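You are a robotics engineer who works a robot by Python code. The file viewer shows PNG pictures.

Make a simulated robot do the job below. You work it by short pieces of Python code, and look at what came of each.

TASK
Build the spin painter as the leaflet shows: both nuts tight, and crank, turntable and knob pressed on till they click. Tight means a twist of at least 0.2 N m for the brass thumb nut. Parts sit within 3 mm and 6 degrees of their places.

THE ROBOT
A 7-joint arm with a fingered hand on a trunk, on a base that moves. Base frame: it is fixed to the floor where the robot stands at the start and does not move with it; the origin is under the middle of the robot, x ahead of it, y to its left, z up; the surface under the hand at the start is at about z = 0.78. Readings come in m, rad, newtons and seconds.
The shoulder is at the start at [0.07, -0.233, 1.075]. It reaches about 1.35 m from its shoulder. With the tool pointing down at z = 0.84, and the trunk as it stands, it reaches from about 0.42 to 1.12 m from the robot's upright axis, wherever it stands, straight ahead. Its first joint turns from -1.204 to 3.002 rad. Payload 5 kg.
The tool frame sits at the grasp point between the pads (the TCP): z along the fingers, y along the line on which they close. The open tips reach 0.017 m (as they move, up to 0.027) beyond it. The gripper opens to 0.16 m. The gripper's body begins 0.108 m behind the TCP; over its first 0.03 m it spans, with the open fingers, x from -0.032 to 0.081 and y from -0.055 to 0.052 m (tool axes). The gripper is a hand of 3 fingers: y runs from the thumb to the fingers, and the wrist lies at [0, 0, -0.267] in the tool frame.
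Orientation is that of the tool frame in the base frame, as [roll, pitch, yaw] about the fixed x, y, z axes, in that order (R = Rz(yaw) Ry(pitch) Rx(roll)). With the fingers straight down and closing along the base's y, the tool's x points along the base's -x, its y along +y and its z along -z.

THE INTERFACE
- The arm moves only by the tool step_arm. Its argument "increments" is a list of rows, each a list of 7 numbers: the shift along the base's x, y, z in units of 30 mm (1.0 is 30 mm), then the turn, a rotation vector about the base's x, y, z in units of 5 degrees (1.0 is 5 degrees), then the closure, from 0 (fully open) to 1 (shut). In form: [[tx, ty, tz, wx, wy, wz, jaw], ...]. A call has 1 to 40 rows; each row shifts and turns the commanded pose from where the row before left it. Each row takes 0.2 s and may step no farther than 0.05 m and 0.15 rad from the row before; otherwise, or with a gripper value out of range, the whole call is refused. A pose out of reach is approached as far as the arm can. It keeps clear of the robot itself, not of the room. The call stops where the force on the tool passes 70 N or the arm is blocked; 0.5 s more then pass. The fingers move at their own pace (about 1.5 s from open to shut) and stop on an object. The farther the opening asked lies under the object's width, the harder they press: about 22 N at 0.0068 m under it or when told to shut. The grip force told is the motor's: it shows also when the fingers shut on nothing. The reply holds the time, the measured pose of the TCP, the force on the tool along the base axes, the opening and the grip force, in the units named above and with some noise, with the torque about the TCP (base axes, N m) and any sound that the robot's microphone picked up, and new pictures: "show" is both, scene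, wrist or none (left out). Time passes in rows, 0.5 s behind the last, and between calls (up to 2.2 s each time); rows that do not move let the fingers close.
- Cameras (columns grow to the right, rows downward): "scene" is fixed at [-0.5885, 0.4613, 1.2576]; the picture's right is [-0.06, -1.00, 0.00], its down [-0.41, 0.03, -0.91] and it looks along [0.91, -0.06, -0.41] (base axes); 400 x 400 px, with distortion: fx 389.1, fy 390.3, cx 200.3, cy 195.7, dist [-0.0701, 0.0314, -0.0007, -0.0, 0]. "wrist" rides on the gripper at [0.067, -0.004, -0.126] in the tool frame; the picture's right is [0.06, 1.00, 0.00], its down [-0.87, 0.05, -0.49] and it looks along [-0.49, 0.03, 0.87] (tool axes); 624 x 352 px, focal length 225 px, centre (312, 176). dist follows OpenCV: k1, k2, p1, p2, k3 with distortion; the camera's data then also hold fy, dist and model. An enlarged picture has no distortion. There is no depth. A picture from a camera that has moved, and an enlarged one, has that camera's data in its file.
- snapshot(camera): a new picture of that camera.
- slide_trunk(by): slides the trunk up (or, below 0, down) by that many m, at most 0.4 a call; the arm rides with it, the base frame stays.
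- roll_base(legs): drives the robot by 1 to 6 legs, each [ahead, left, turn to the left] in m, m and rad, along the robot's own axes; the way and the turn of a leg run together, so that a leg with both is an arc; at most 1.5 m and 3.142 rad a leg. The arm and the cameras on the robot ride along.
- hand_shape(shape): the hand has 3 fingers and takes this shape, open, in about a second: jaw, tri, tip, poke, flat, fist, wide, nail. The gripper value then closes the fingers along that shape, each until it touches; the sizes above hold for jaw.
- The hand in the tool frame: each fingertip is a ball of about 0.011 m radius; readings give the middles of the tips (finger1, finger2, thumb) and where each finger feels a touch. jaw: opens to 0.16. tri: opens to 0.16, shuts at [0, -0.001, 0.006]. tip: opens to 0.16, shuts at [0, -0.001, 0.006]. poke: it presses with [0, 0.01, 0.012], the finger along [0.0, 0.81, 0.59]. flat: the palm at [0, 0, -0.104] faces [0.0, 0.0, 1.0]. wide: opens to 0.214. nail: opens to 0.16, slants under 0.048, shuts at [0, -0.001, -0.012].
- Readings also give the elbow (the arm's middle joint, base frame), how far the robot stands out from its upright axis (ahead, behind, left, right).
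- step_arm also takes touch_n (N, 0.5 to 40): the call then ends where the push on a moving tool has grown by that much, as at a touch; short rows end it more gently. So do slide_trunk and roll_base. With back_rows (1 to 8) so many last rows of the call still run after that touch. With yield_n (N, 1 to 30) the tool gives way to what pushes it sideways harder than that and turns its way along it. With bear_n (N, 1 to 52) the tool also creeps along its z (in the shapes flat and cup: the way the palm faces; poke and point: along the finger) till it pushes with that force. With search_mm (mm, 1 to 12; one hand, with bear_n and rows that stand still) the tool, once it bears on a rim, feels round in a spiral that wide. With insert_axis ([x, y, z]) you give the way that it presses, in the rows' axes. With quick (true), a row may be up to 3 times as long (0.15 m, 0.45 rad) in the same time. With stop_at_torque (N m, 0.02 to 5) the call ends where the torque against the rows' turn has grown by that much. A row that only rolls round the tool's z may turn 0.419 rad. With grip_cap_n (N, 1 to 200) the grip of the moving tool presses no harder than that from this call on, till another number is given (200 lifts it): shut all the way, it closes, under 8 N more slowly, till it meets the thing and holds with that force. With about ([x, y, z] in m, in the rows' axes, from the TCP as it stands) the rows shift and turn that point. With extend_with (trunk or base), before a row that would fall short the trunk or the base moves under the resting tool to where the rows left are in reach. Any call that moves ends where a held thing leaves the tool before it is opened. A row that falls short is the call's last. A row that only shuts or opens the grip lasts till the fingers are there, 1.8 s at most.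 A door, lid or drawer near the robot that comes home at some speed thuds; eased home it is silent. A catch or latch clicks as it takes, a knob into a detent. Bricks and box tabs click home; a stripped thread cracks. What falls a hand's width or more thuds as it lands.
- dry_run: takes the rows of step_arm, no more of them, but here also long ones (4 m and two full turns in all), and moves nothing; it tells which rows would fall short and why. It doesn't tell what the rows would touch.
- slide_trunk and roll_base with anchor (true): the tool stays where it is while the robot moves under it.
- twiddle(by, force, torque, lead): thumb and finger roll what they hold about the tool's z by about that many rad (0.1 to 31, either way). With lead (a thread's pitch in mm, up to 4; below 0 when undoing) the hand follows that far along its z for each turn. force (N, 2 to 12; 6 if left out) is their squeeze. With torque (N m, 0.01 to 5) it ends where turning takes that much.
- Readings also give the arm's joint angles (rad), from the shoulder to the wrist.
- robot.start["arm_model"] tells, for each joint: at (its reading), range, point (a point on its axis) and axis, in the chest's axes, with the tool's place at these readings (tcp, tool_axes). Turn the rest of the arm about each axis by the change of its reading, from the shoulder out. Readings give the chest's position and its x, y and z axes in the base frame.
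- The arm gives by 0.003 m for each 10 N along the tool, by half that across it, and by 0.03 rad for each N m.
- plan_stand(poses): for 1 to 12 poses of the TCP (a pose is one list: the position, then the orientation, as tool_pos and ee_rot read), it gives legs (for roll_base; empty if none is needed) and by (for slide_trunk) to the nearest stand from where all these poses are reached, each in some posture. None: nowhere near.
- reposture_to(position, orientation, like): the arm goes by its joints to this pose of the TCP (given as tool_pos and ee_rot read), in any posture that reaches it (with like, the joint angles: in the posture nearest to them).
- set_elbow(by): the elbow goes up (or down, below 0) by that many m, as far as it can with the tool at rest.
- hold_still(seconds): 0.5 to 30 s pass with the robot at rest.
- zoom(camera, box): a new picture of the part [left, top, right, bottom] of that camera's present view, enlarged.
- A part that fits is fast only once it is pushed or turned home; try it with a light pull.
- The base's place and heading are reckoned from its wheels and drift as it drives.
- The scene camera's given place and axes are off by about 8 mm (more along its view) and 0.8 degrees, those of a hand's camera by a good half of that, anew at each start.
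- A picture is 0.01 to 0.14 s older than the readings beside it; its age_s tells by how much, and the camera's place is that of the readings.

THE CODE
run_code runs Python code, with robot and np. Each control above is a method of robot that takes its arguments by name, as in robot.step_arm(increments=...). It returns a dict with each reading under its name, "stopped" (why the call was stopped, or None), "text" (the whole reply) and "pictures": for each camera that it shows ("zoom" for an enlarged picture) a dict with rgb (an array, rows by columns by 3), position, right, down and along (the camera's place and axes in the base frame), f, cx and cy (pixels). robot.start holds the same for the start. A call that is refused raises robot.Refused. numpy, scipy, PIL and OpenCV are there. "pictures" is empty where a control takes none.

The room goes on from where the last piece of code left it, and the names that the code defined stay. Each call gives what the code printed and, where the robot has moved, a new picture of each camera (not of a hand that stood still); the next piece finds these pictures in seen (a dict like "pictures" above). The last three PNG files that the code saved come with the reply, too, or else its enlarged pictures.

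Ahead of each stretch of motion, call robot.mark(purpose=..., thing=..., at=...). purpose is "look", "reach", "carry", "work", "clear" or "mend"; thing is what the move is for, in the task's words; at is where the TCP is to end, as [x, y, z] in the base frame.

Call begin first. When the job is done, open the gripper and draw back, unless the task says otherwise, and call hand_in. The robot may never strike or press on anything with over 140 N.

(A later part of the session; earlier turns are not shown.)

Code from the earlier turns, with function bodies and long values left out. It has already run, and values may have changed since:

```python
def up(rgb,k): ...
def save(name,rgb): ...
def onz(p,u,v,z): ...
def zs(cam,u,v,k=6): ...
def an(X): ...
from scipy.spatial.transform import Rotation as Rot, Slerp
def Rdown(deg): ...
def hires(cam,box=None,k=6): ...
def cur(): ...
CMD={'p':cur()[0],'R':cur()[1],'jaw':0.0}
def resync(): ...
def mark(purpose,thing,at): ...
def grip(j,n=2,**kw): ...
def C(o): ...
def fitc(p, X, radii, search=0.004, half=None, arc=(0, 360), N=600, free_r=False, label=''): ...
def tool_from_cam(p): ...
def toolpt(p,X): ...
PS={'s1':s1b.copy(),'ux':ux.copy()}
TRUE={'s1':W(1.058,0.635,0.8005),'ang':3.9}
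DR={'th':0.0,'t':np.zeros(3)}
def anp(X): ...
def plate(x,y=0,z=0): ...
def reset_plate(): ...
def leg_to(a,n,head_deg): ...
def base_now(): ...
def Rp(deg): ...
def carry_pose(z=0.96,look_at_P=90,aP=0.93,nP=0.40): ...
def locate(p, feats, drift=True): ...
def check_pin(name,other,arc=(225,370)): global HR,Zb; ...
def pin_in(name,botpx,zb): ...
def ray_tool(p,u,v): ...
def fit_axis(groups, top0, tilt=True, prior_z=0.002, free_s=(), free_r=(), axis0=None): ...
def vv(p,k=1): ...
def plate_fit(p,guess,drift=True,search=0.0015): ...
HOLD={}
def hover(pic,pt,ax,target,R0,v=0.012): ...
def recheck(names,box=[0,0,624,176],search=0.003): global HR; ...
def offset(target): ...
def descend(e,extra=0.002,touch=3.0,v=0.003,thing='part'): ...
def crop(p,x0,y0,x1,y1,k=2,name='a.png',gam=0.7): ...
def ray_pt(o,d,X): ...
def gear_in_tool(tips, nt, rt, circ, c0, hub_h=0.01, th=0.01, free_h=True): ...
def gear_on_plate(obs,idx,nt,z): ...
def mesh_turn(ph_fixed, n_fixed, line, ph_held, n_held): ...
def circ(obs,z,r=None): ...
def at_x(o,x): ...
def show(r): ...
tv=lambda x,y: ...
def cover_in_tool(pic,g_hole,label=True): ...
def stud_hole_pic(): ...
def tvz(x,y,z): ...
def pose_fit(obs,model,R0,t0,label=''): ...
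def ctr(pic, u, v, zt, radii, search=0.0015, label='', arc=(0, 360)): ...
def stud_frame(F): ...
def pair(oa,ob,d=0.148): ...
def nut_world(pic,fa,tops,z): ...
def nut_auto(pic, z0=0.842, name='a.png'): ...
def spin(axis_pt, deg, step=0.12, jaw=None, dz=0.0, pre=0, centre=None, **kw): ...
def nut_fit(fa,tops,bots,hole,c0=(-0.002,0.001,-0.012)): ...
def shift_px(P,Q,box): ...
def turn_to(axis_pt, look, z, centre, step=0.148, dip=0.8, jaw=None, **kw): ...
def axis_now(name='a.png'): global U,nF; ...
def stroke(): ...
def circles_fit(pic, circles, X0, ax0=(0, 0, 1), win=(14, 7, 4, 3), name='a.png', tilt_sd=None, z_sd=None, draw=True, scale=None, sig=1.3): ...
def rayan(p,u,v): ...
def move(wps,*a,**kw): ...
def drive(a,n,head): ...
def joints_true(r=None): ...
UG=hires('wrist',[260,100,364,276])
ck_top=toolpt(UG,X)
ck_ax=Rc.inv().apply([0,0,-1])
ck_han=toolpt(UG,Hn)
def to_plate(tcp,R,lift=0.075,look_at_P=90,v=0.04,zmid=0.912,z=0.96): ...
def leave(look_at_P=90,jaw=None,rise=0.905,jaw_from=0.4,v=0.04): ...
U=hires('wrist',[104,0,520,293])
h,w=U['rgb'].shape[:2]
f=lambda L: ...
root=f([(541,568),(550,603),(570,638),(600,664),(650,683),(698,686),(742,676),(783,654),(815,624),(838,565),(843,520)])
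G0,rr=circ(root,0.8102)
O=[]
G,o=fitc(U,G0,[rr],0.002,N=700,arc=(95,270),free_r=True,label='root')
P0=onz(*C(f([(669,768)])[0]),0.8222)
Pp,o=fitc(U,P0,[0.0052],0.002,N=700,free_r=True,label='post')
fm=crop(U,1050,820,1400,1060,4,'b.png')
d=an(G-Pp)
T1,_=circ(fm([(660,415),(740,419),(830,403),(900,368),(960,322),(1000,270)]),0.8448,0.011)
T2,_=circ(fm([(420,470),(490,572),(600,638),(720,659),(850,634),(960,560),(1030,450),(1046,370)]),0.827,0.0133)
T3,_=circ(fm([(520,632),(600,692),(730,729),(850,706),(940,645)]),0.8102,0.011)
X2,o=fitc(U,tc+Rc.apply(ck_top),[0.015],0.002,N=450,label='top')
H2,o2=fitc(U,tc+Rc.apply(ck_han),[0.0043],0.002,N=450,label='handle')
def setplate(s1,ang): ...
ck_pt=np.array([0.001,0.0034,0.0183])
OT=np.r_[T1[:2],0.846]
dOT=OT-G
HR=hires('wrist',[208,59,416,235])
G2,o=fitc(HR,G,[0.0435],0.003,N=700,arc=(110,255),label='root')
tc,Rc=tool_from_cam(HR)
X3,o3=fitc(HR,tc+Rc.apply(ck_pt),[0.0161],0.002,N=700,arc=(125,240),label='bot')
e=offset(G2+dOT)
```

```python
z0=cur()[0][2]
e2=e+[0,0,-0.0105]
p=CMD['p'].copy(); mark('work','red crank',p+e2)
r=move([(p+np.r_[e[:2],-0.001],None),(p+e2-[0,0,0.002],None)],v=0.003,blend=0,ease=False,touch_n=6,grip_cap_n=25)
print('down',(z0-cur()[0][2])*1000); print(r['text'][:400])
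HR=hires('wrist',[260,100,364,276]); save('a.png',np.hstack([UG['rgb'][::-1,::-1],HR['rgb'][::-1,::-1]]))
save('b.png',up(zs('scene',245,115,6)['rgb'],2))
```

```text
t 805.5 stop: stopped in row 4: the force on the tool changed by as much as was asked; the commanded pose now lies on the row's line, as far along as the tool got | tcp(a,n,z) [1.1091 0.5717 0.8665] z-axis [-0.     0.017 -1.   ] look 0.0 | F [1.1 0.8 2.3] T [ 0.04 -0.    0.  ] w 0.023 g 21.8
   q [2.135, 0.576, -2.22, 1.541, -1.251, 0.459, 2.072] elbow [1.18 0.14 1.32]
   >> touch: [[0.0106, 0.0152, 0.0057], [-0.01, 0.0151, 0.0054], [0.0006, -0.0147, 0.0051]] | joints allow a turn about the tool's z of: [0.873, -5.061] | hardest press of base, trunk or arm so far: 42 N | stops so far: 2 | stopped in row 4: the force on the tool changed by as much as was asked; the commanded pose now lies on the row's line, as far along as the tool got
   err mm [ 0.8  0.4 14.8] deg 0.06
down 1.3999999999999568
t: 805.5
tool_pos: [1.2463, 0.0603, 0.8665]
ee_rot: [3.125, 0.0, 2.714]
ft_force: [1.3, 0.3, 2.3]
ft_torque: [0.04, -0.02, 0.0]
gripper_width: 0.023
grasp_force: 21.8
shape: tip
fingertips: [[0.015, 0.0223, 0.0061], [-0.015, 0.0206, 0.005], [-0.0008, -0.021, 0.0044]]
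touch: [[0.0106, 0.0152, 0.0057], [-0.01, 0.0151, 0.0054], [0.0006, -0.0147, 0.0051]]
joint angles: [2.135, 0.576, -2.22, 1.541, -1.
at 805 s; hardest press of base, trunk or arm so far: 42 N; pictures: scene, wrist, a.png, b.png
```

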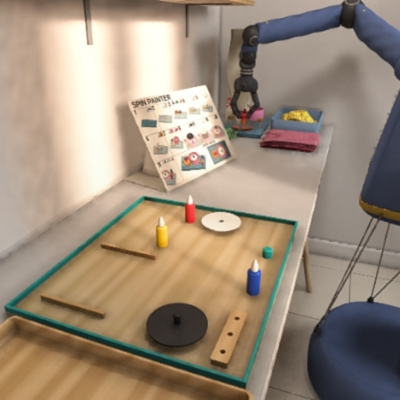

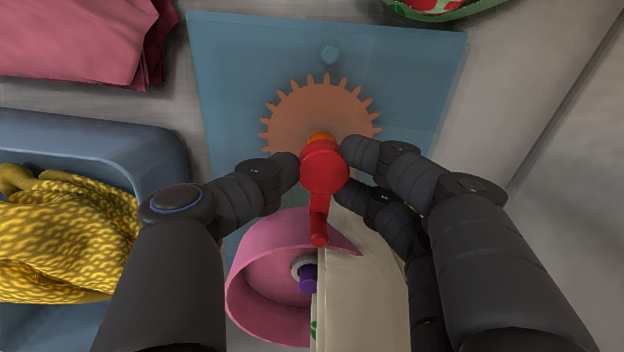

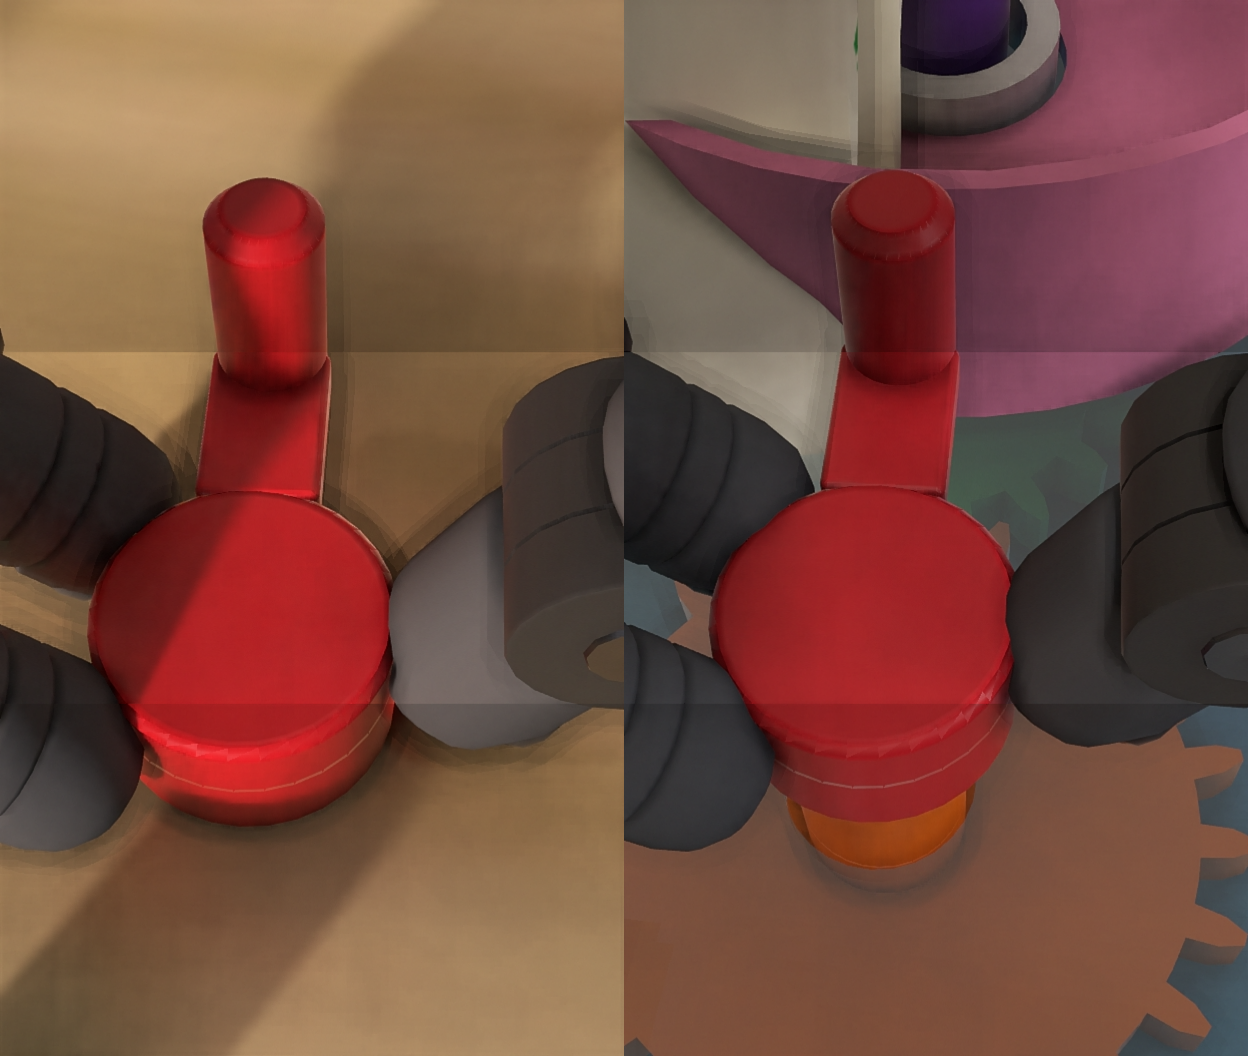

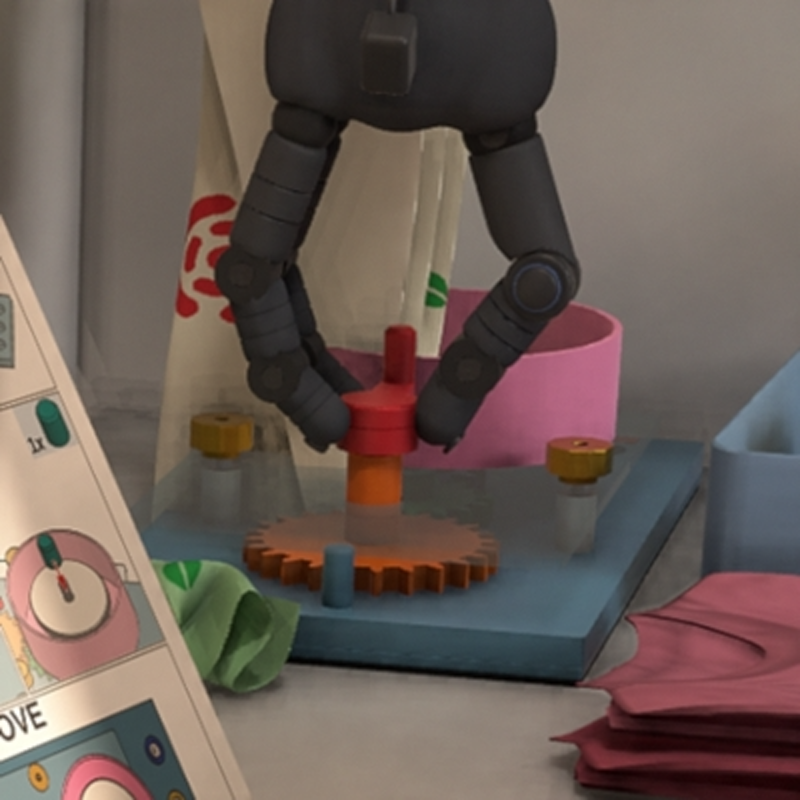

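```python
def crank_off():
    global HR
    HR=hires('wrist',[208,59,416,235])
    G2,o=fitc(HR,G,[0.0435],0.004,N=700,arc=(110,255),label='root')
    tc,Rc=tool_from_cam(HR)
    X3,o3=fitc(HR,tc+Rc.apply(ck_pt),[0.0161],0.002,N=700,arc=(125,240),label='bot'); print(toolpt(HR,X3)*1000)
    CH,o2=fitc(HR,np.r_[G2[:2],0.827],[0.0133],0.002,N=700,arc=(110,250),label='coverhole')
    save('a.png',np.hstack([o2,o3])); HOLD['pt']=toolpt(HR,X3); return offset(G2+dOT)
e=crank_off()
fm=crop(HR,400,420,760,700,4,'b.png')
```

```text
fit root [1.1069 0.5763 0.8102] off mm [-0.  -1.1] score 0.51 r x1.000
  fit bot [1.1086 0.5763 0.8469] off mm [-0.   0.3] score 0.67 r x1.000
[ 1.0219  3.6843 18.3047]
  fit coverhole [1.1075 0.5767 0.827 ] off mm [0.5 0.4] score 0.62 r x1.000
off mm [-1.4 -0.3 -0.9] lean deg [-0.  -0.1]
at 805 s; hardest press of base, trunk or arm so far: 42 N; pictures: a.png, b.png
```

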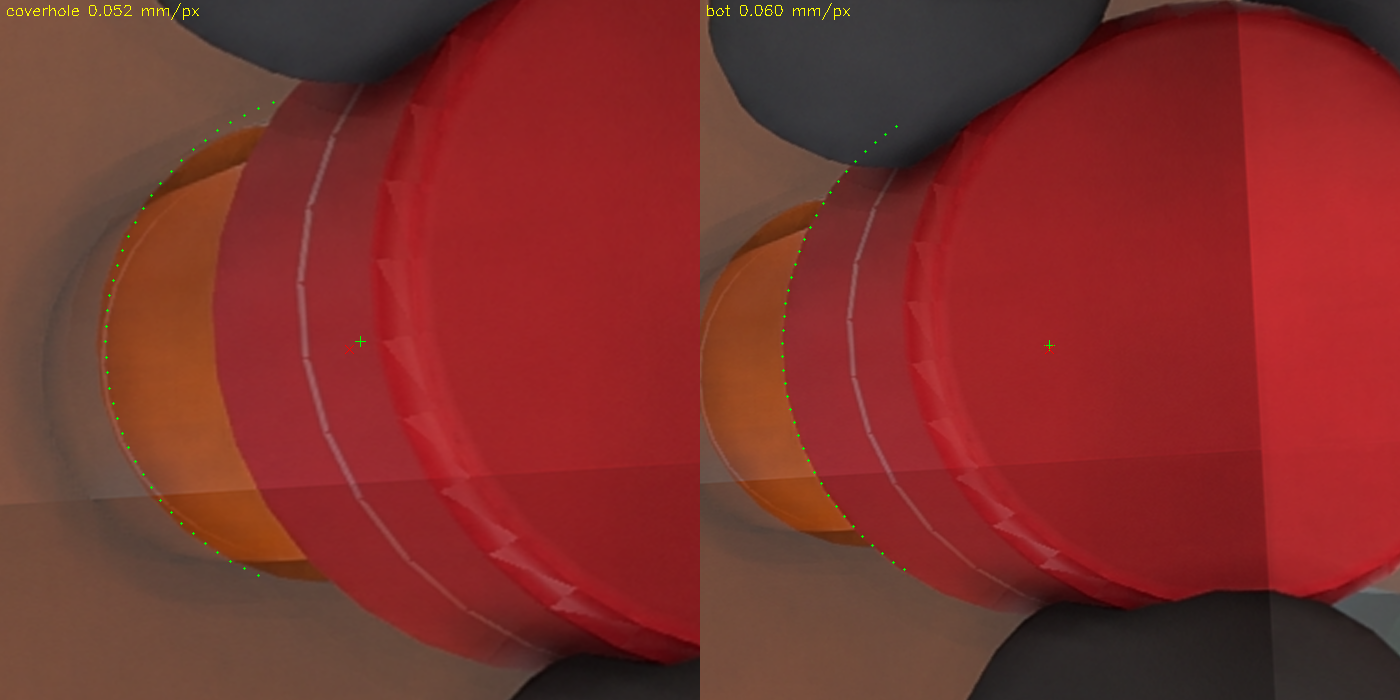

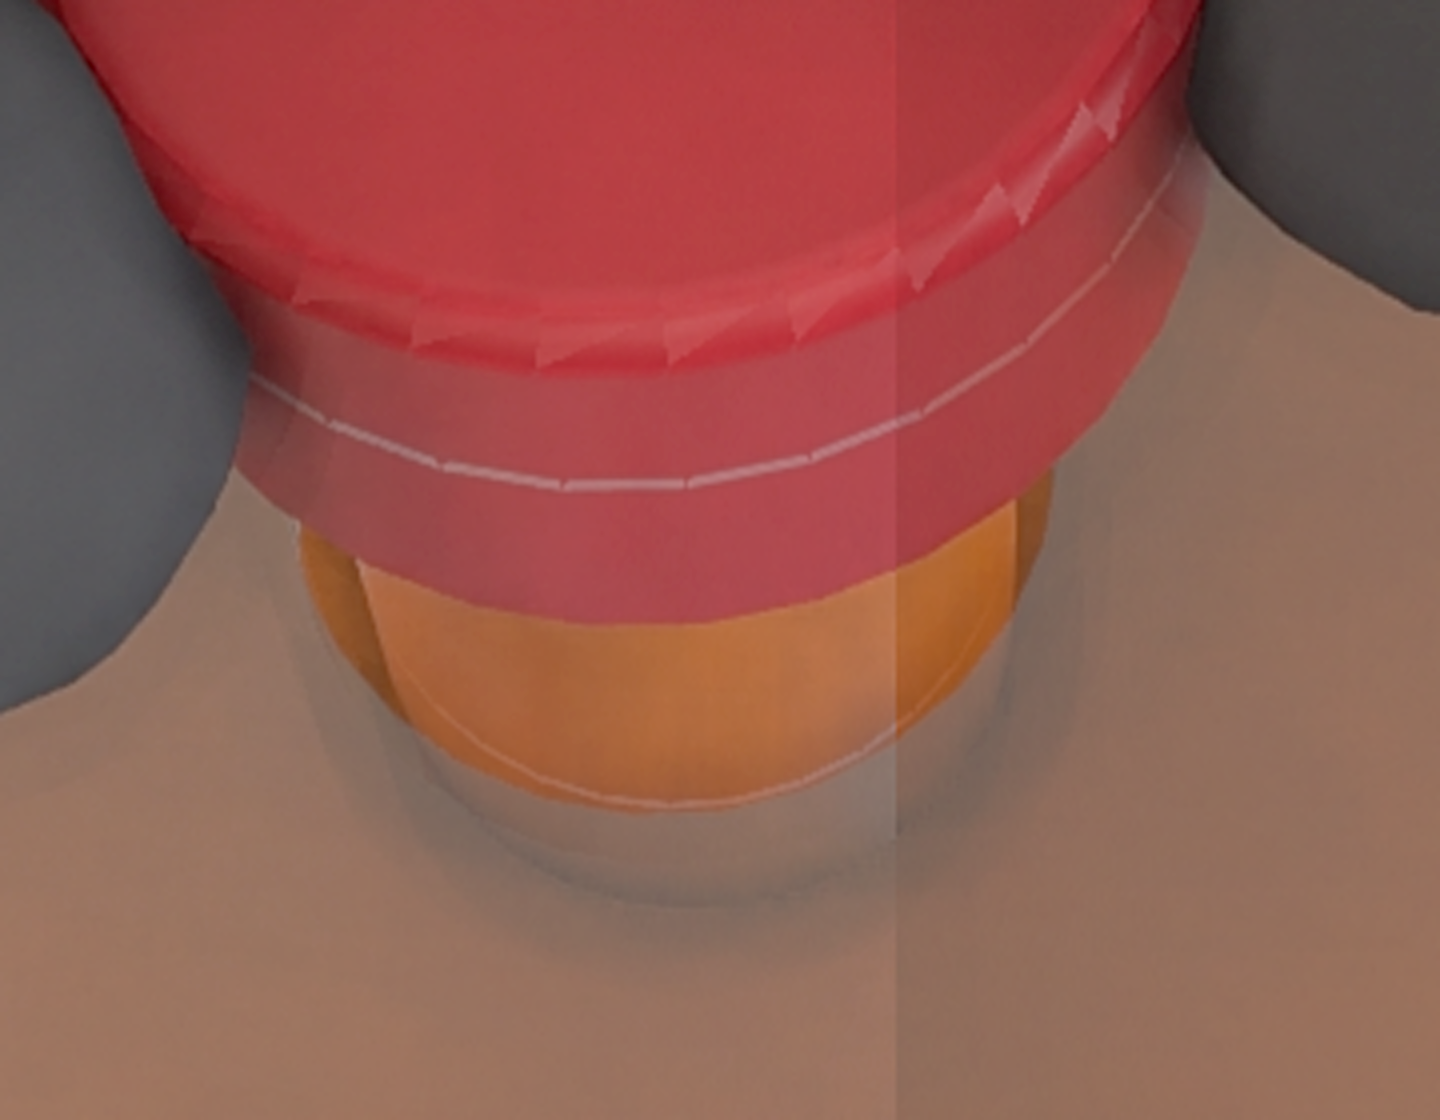

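```python
z0=cur()[0][2]; p=CMD['p'].copy()
r=move([(p+np.r_[e[:2],0.0005],None)],v=0.003,blend=0,ease=False,check=False)
r=move([(p+np.r_[e[:2],-0.014],None)],v=0.002,blend=0,ease=False,touch_n=8)
print('down',(z0-cur()[0][2])*1000); print(r['text'][:200])
e=crank_off()
save('b.png',up(zs('scene',245,115,6)['rgb'],2))
```

```text
t 805.9 stop: None | tcp(a,n,z) [1.1088 0.5705 0.8678] z-axis [-0.     0.018 -1.   ] look 0.0 | F [0.9 1.1 2.4] T [ 0.03  0.   -0.02] w 0.023 g 21.7
   q [2.135, 0.578, -2.218, 1.545, -1.251, 0.459, 2.073] elbow [1.18 0.14 1.32]
   >> touch: [[0.0103, 0.015, 0.0057], [-0.0112, 0.0144, 0.005], [0.0011, -0.0137, 0.0052]] | joints allow a turn about the tool's z of: [0.873, -5.061] | hardest press of base, trunk or arm so far: 42 N | stops so far: 2
   err mm [ 0.6 -1.5  2.2] deg 0.13
t 807.3 stop: stopped in row 4: the force on the tool changed by as much as was asked; the commanded pose now lies on the row's line, as far along as the tool got | tcp(a,n,z) [1.1083 0.5713 0.8652] z-axis [-0.002  0.017 -1.   ] look 0.0 | F [0.1 0.4 2.5] T [0.03 0.03 0.  ] w 0.0234 g 22.1
   q [2.131, 0.578, -2.215, 1.543, -1.253, 0.457, 2.072] elbow [1.18 0.14 1.32]
   >> touch: [[0.0112, 0.0152, 0.0059], [-0.011, 0.0145, 0.0048], [0.0015, -0.0135, 0.0039]] | joints allow a turn about the tool's z of: [0.873, -5.061] | hardest press of base, trunk or arm so far: 42 N | stops so far: 2 | stopped in row 4: the force on the tool changed by as much as was asked; the commanded pose now lies on the row's line, as far along as the tool got
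   err mm [ 0.1 -0.6 14.1] deg 0.11
down 1.3000000000000789
t: 807.3
tool_pos: [1.2454, 0.0603, 0.8652]
ee_rot: [3.125, -0.002, 2.714]
ft_force: [0.2, 0.3, 2.5]
ft_torque: [0.04, 0.02, 0.0]
gripper_width: 0.0234
grasp_force: 22.1
shape: tip
fingertips: [[0.015
  fit root [1.1064 0.5745 0.8102] off mm [-0.6 -2.8] score 0.52 r x1.000
  fit bot [1.1078 0.5744 0.847 ] off mm [-0.1  0.3] score 0.67 r x1.000
[ 1.0735  3.725  18.3051]
  fit coverhole [1.1075 0.5748 0.827 ] off mm [1.1 0.3] score 0.62 r x1.000
off mm [-1.2 -0.2 -1. ] lean deg [-0.  -0.1]
at 807 s; hardest press of base, trunk or arm so far: 42 N; pictures: scene, wrist, a.png, b.png
```

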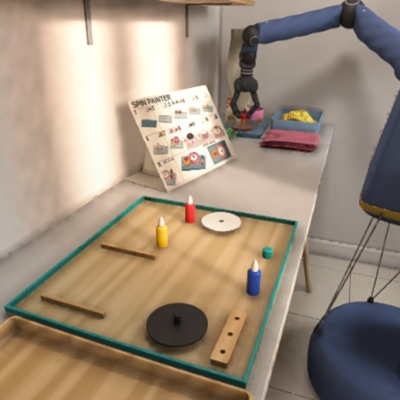

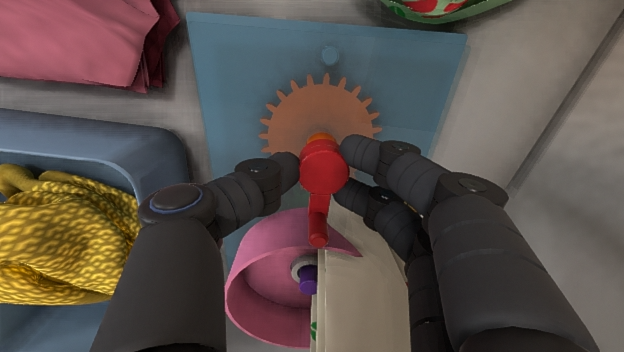

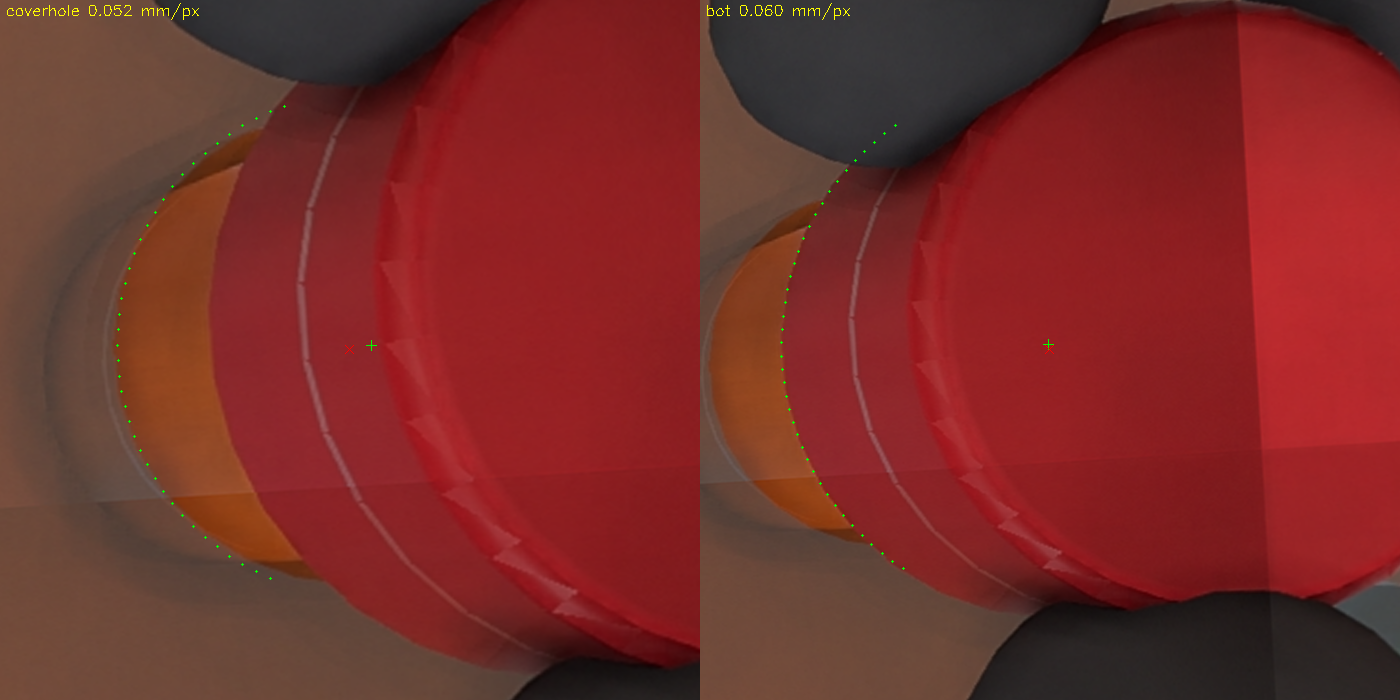

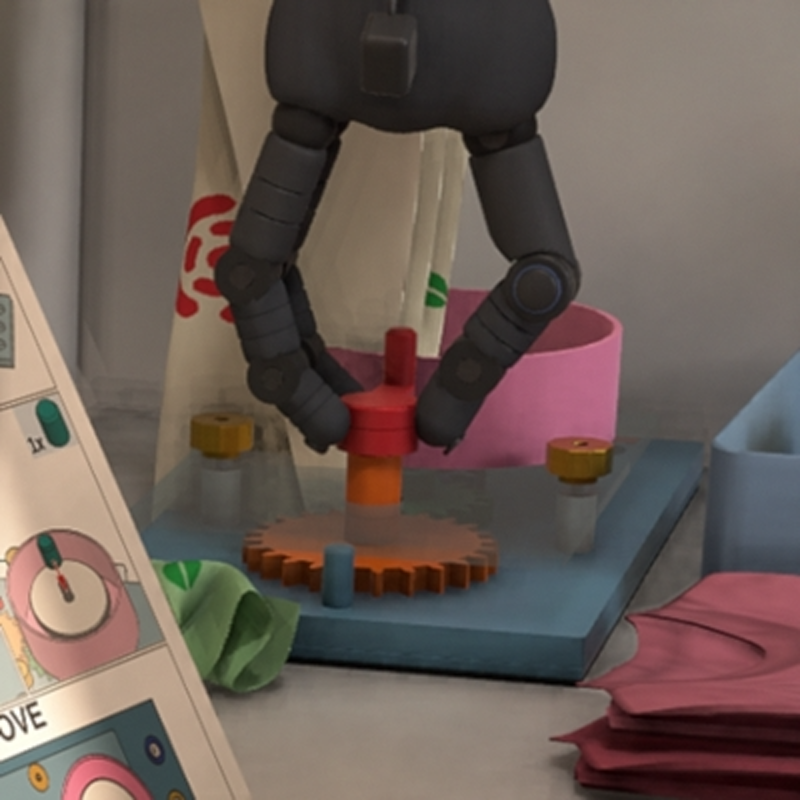

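```python
p=CMD['p'].copy()
r=move([(p+[0,0,0.002],None),(p+np.r_[e[:2],0.002],None)],v=0.002,blend=0,ease=False,check=False)
e=crank_off()
```

```text
t 808.8 stop: None | tcp(a,n,z) [1.1061 0.5719 0.8683] z-axis [-0.     0.017 -1.   ] look 0.0 | F [-0.6 -1.1 -0.3] T [-0.01 -0.04  0.01] w 0.0234 g 22.2
   q [2.133, 0.576, -2.211, 1.545, -1.257, 0.457, 2.075] elbow [1.18 0.14 1.32]
   >> touch: [[0.0109, 0.0148, 0.0061], [-0.0106, 0.0151, 0.0057], [0.0007, -0.0138, 0.0046]] | joints allow a turn about the tool's z of: [0.873, -5.061] | hardest press of base, trunk or arm so far: 42 N | stops so far: 2
   err mm [-1.5  1.7  1.1] deg 0.1
  fit root [1.1056 0.5758 0.8102] off mm [-1.3 -1.5] score 0.50 r x1.000
  fit bot [1.1049 0.5754 0.848 ] off mm [-0.   0.3] score 0.66 r x1.000
[ 1.0212  3.673  18.3046]
  fit coverhole [1.1067 0.5762 0.827 ] off mm [1.  0.3] score 0.66 r x1.000
off mm [ 0.9  0.1 -2. ] lean deg [ 0.  -0.1]
at 809 s; hardest press of base, trunk or arm so far: 42 N; pictures: scene, wrist, a.png
```

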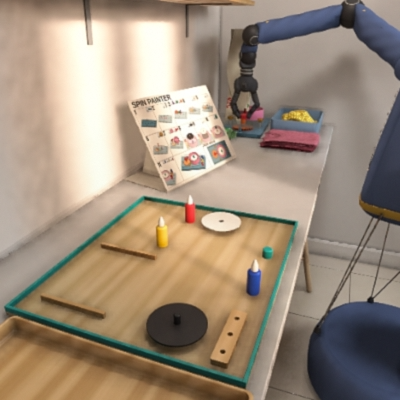

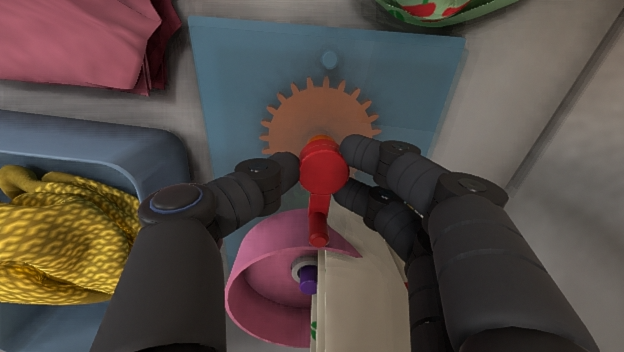

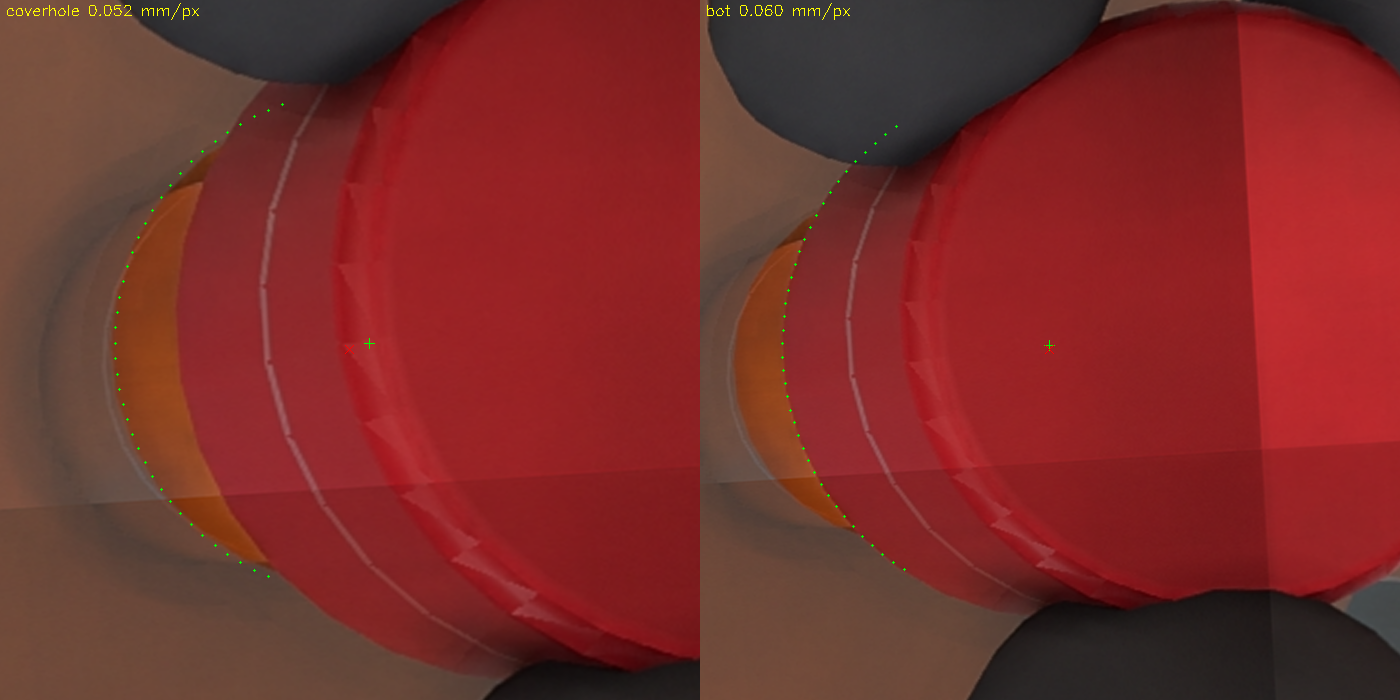

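```python
z0=cur()[0][2]
r=show(robot.step_arm(increments=[[0,0,0,0,0,0,1.0]]*6,bear_n=14,search_mm=2.0,insert_axis=[0,0,-1])); resync()
print('down',(z0-cur()[0][2])*1000); print(r['text'][:200]); print(r['text'][-500:])
e=crank_off()
save('b.png',up(zs('scene',245,115,6)['rgb'],2))
```

```text
t 811.1 stop: stopped in row 6: it sank and bears again, or is held from two sides; the commanded pose is now the measured one | tcp(a,n,z) [1.1051 0.5725 0.855 ] z-axis [-0.003  0.019 -1.   ] look 0.1 | F [-0.1 -0.   2.3] T [-0.01 -0.03  0.01] w 0.0238 g 22.0
   q [2.115, 0.581, -2.204, 1.546, -1.25, 0.44, 2.079] elbow [1.18 0.15 1.31]
   >> mean force: [0.27, -0.42, 4.35] | touch: [[0.0106, 0.0151, 0.0056], [-0.0112, 0.0142, 0.005], [0.0015, -0.014, 0.0051]] | joints allow a turn about the tool's z of: [0.873, -5.236] | the tool went since the first touch: [0.0004, 0.0012, -0.001] | heard: snap | hardest press of base, trunk or arm so far: 42 N | stops so far: 2 | stopped in row 6: it sank and bears again, or is held from two sides; the commanded pose is now the measured one
down 13.29999999999998
t: 811.1
tool_pos: [1.243, 0.0627, 0.855]
ee_rot: [3.123, -0.003, 2.715]
ft_force: [-0.1, 0.0, 2.3]
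mean force: [0.27, -0.42, 4.35]
ft_torque: [-0.02, -0.02, 0.01]
gripper_width: 0.0238
grasp_force: 2
nt since the first touch: [0.0004, 0.0012, -0.001]
trunk travel left (down, up): [-0.468, 0.472]
robot x, y, heading: [0.413, -0.3199, 0.749]
stands out: [0.941, 0.28, 0.28, 0.623]
chest position: [0.4241, -0.3197, 1.077]
chest axes: [[0.7308, 0.6826, -0.0047], [-0.6826, 0.7308, 0.0038], [0.006, 0.0004, 1.0]]
heard: snap
hardest press of base, trunk or arm so far: 42 N
stops so far: 2
stopped in row 6: it sank and bears again, or is held from two sides; the commanded pose is now the measured one
  fit root [1.1063 0.5762 0.8102] off mm [-0.6 -1.2] score 0.48 r x1.000
  fit bot [1.1059 0.5763 0.8368] off mm [0.1 0.2] score 0.78 r x1.000
[ 0.8779  3.6498 18.3049]
  fit coverhole [1.107  0.5753 0.827 ] off mm [ 0.6 -0.9] score 0.45 r x1.000
off mm [ 0.7 -0.4  9.2] lean deg [-0.   0.1]
at 811 s; hardest press of base, trunk or arm so far: 42 N; pictures: scene, wrist, a.png, b.png
```

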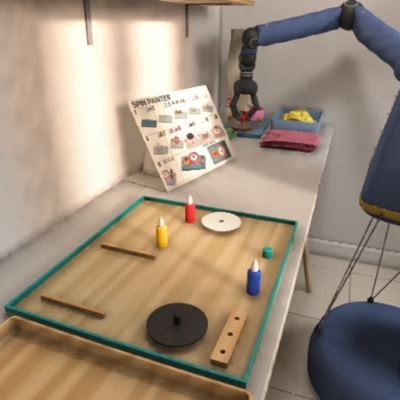

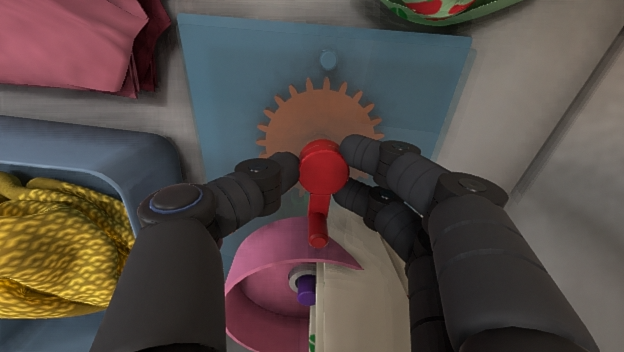

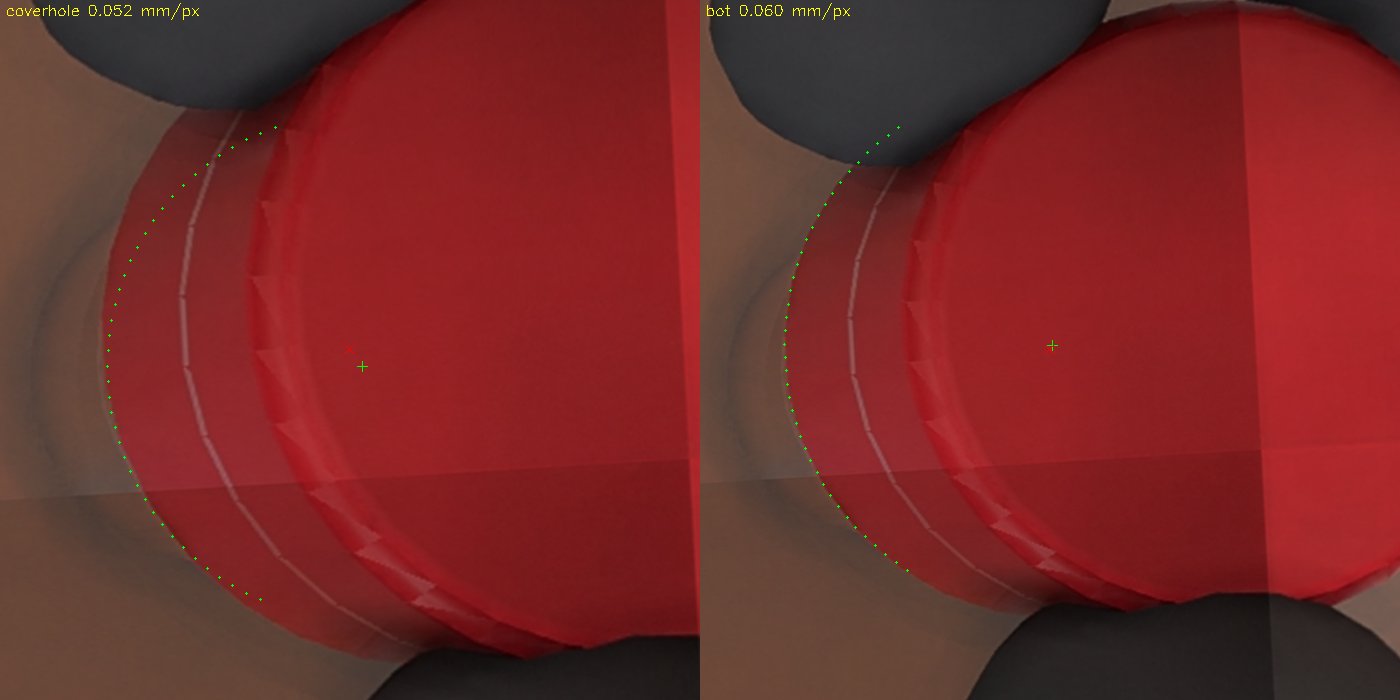

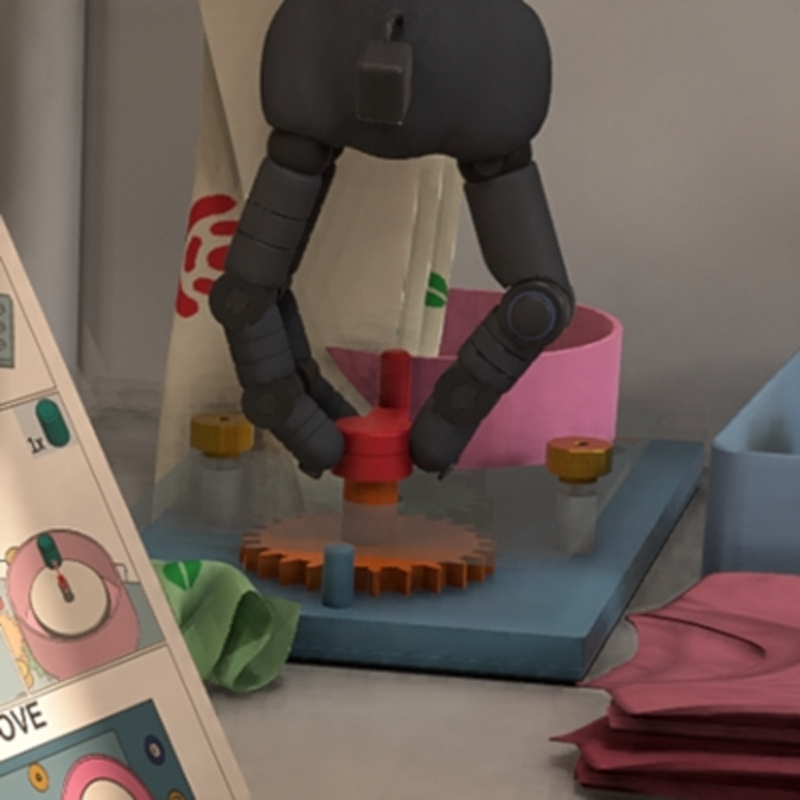

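```python
A=zs('scene',245,115,6)['rgb']; WA=HR['rgb']
p=CMD['p'].copy(); mark('work','red crank',p)
r=move([(p+[0,0,0.004],None)],v=0.002,blend=0,ease=False,touch_n=5,check=False)
B=zs('scene',245,115,6)['rgb']; WB=hires('wrist',[208,59,416,235])['rgb']
save('a.png',np.hstack([up(A[160:320,100:270].copy(),4),up(B[160:320,100:270].copy(),4)]))
save('b.png',np.hstack([WA[::-1,::-1][300:,250:950],WB[::-1,::-1][300:,250:950]]))
```

```text
t 811.8 stop: None | tcp(a,n,z) [1.1042 0.5729 0.8594] z-axis [-0.003  0.019 -1.   ] look 0.1 | F [-0.8 -0.5 -0.3] T [ 0.02 -0.    0.02] w 0.0239 g 22.2
   q [2.119, 0.581, -2.203, 1.548, -1.253, 0.442, 2.077] elbow [1.18 0.15 1.31]
   >> touch: [[0.0105, 0.0146, 0.0056], [-0.0107, 0.0143, 0.0053], [0.0011, -0.014, 0.0052]] | joints allow a turn about the tool's z of: [0.873, -5.236] | hardest press of base, trunk or arm so far: 42 N | stops so far: 2
   err mm [-2.5  0.7  0.4] deg 0.23
at 812 s; hardest press of base, trunk or arm so far: 42 N; pictures: scene, wrist, a.png, b.png
```

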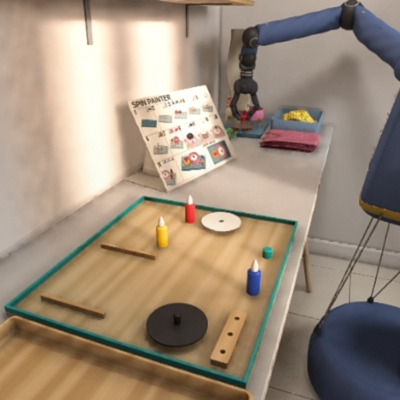

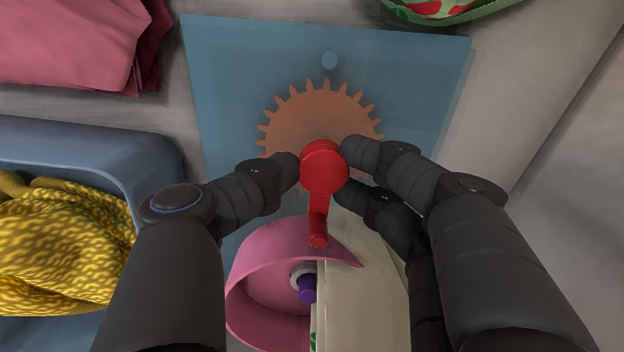

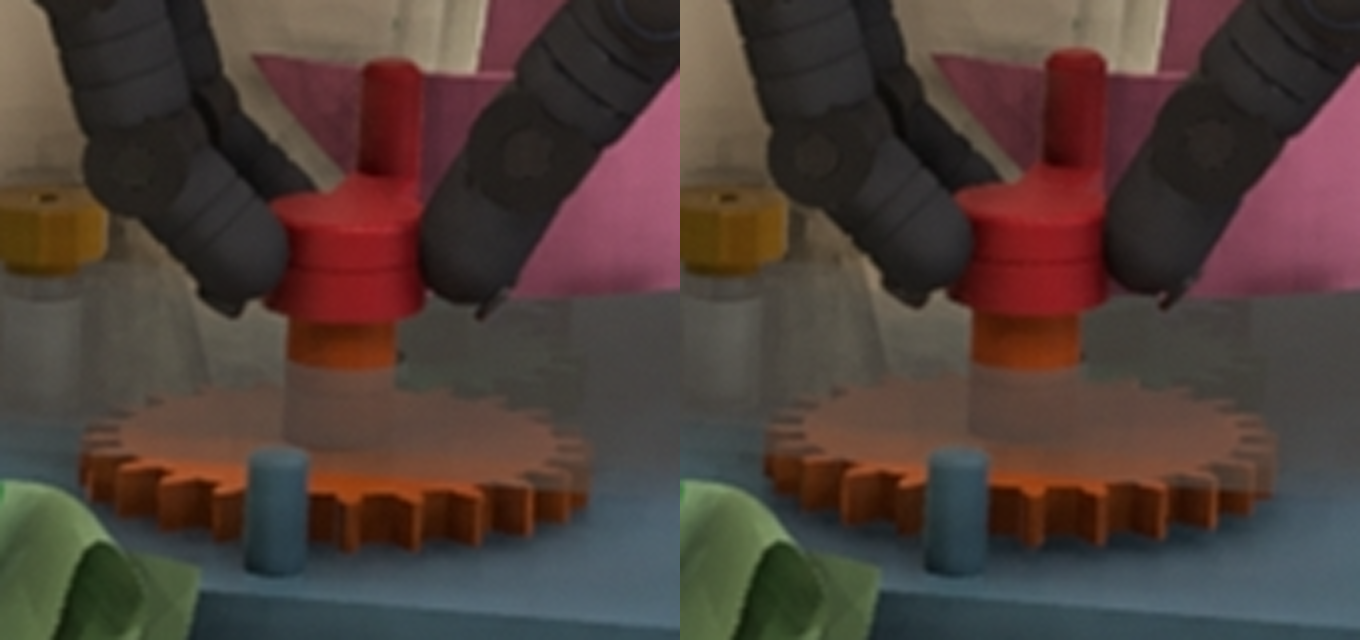

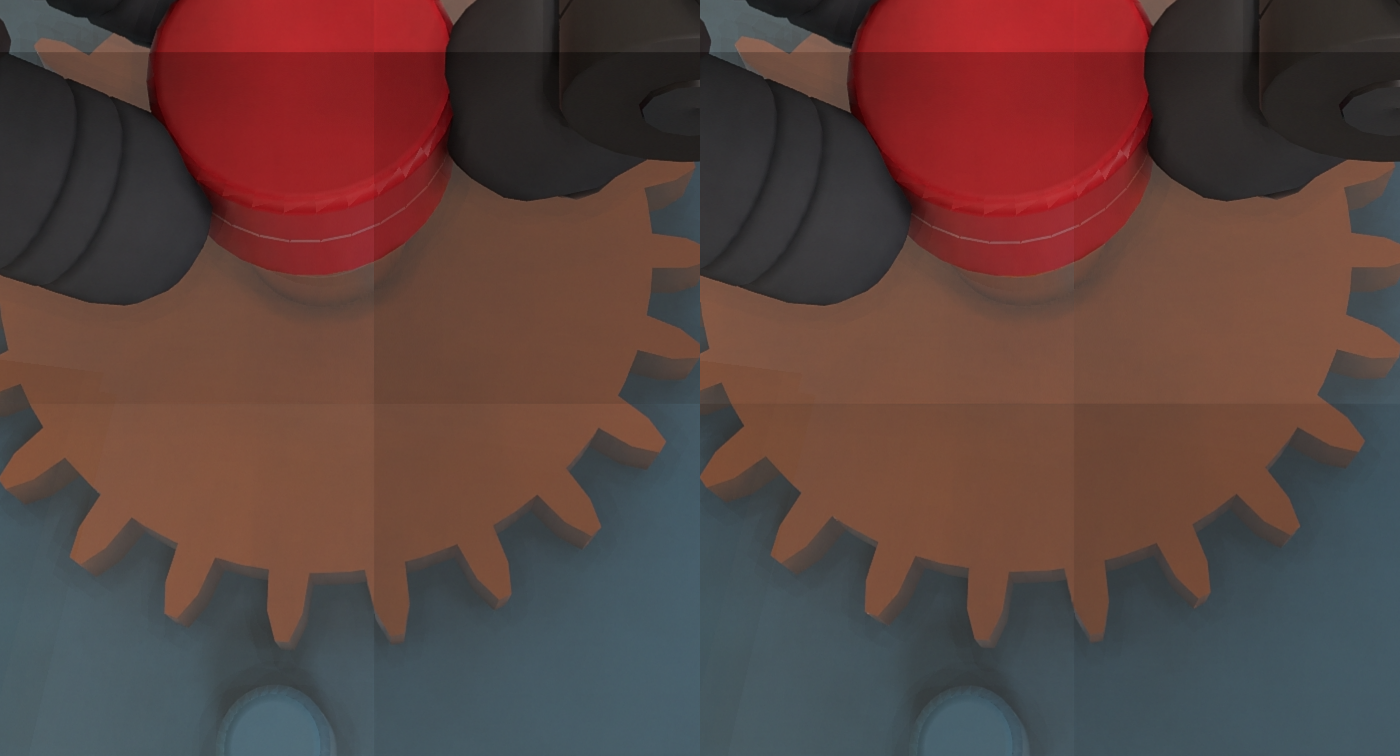

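```python
r=move([(CMD['p']-[0,0,0.005],None)],v=0.002,blend=0,ease=False,touch_n=3,check=False)
cp,cR=carry_pose(0.96,75); mark('clear','red crank',cp)
r=grip(0.72,2)
save('a.png',up(zs('scene',245,115,6)['rgb'],2))
ST=hires('scene',[143,292,210,358]); save('b.png',up(ST['rgb'],3))
SD=hires('scene',[188,190,254,256]); save('c.png',up(SD['rgb'],3))
```

```text
t 813.2 stop: stopped in row 3: the force on the tool changed by as much as was asked; the commanded pose now lies on the row's line, as far along as the tool got | tcp(a,n,z) [1.1054 0.5728 0.8574] z-axis [-0.001  0.019 -1.   ] look 0.1 | F [-0.6 -0.1 -0.5] T [-0.02 -0.02  0.04] w 0.0239 g 22.5
   q [2.115, 0.583, -2.203, 1.548, -1.253, 0.44, 2.077] elbow [1.18 0.15 1.31]
   >> touch: [[0.0112, 0.0149, 0.0061], [-0.0107, 0.0137, 0.0052], [0.0016, -0.0138, 0.0051]] | joints allow a turn about the tool's z of: [0.873, -5.236] | hardest press of base, trunk or arm so far: 42 N | stops so far: 2 | stopped in row 3: the force on the tool changed by as much as was asked; the commanded pose now lies on the row's line, as far along as the tool got
   err mm [-1.4  0.5  3.4] deg 0.2
t 814.5 stop: None | tcp(a,n,z) [1.1054 0.5728 0.8575] z-axis [-0.001  0.019 -1.   ] look 0.1 | F [-0.   0.3 -0.8] T [-0.01  0.   -0.01] w 0.0445 g 0.0
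   q [2.115, 0.583, -2.203, 1.548, -1.253, 0.44, 2.077] elbow [1.18 0.15 1.31]
   >> mean force: [0.34, -0.13, 0.11] | joints allow a turn about the tool's z of: [0.873, -5.236] | hardest press of base, trunk or arm so far: 42 N | stops so far: 2
at 815 s; hardest press of base, trunk or arm so far: 42 N; pictures: scene, wrist, a.png, b.png, c.png
```

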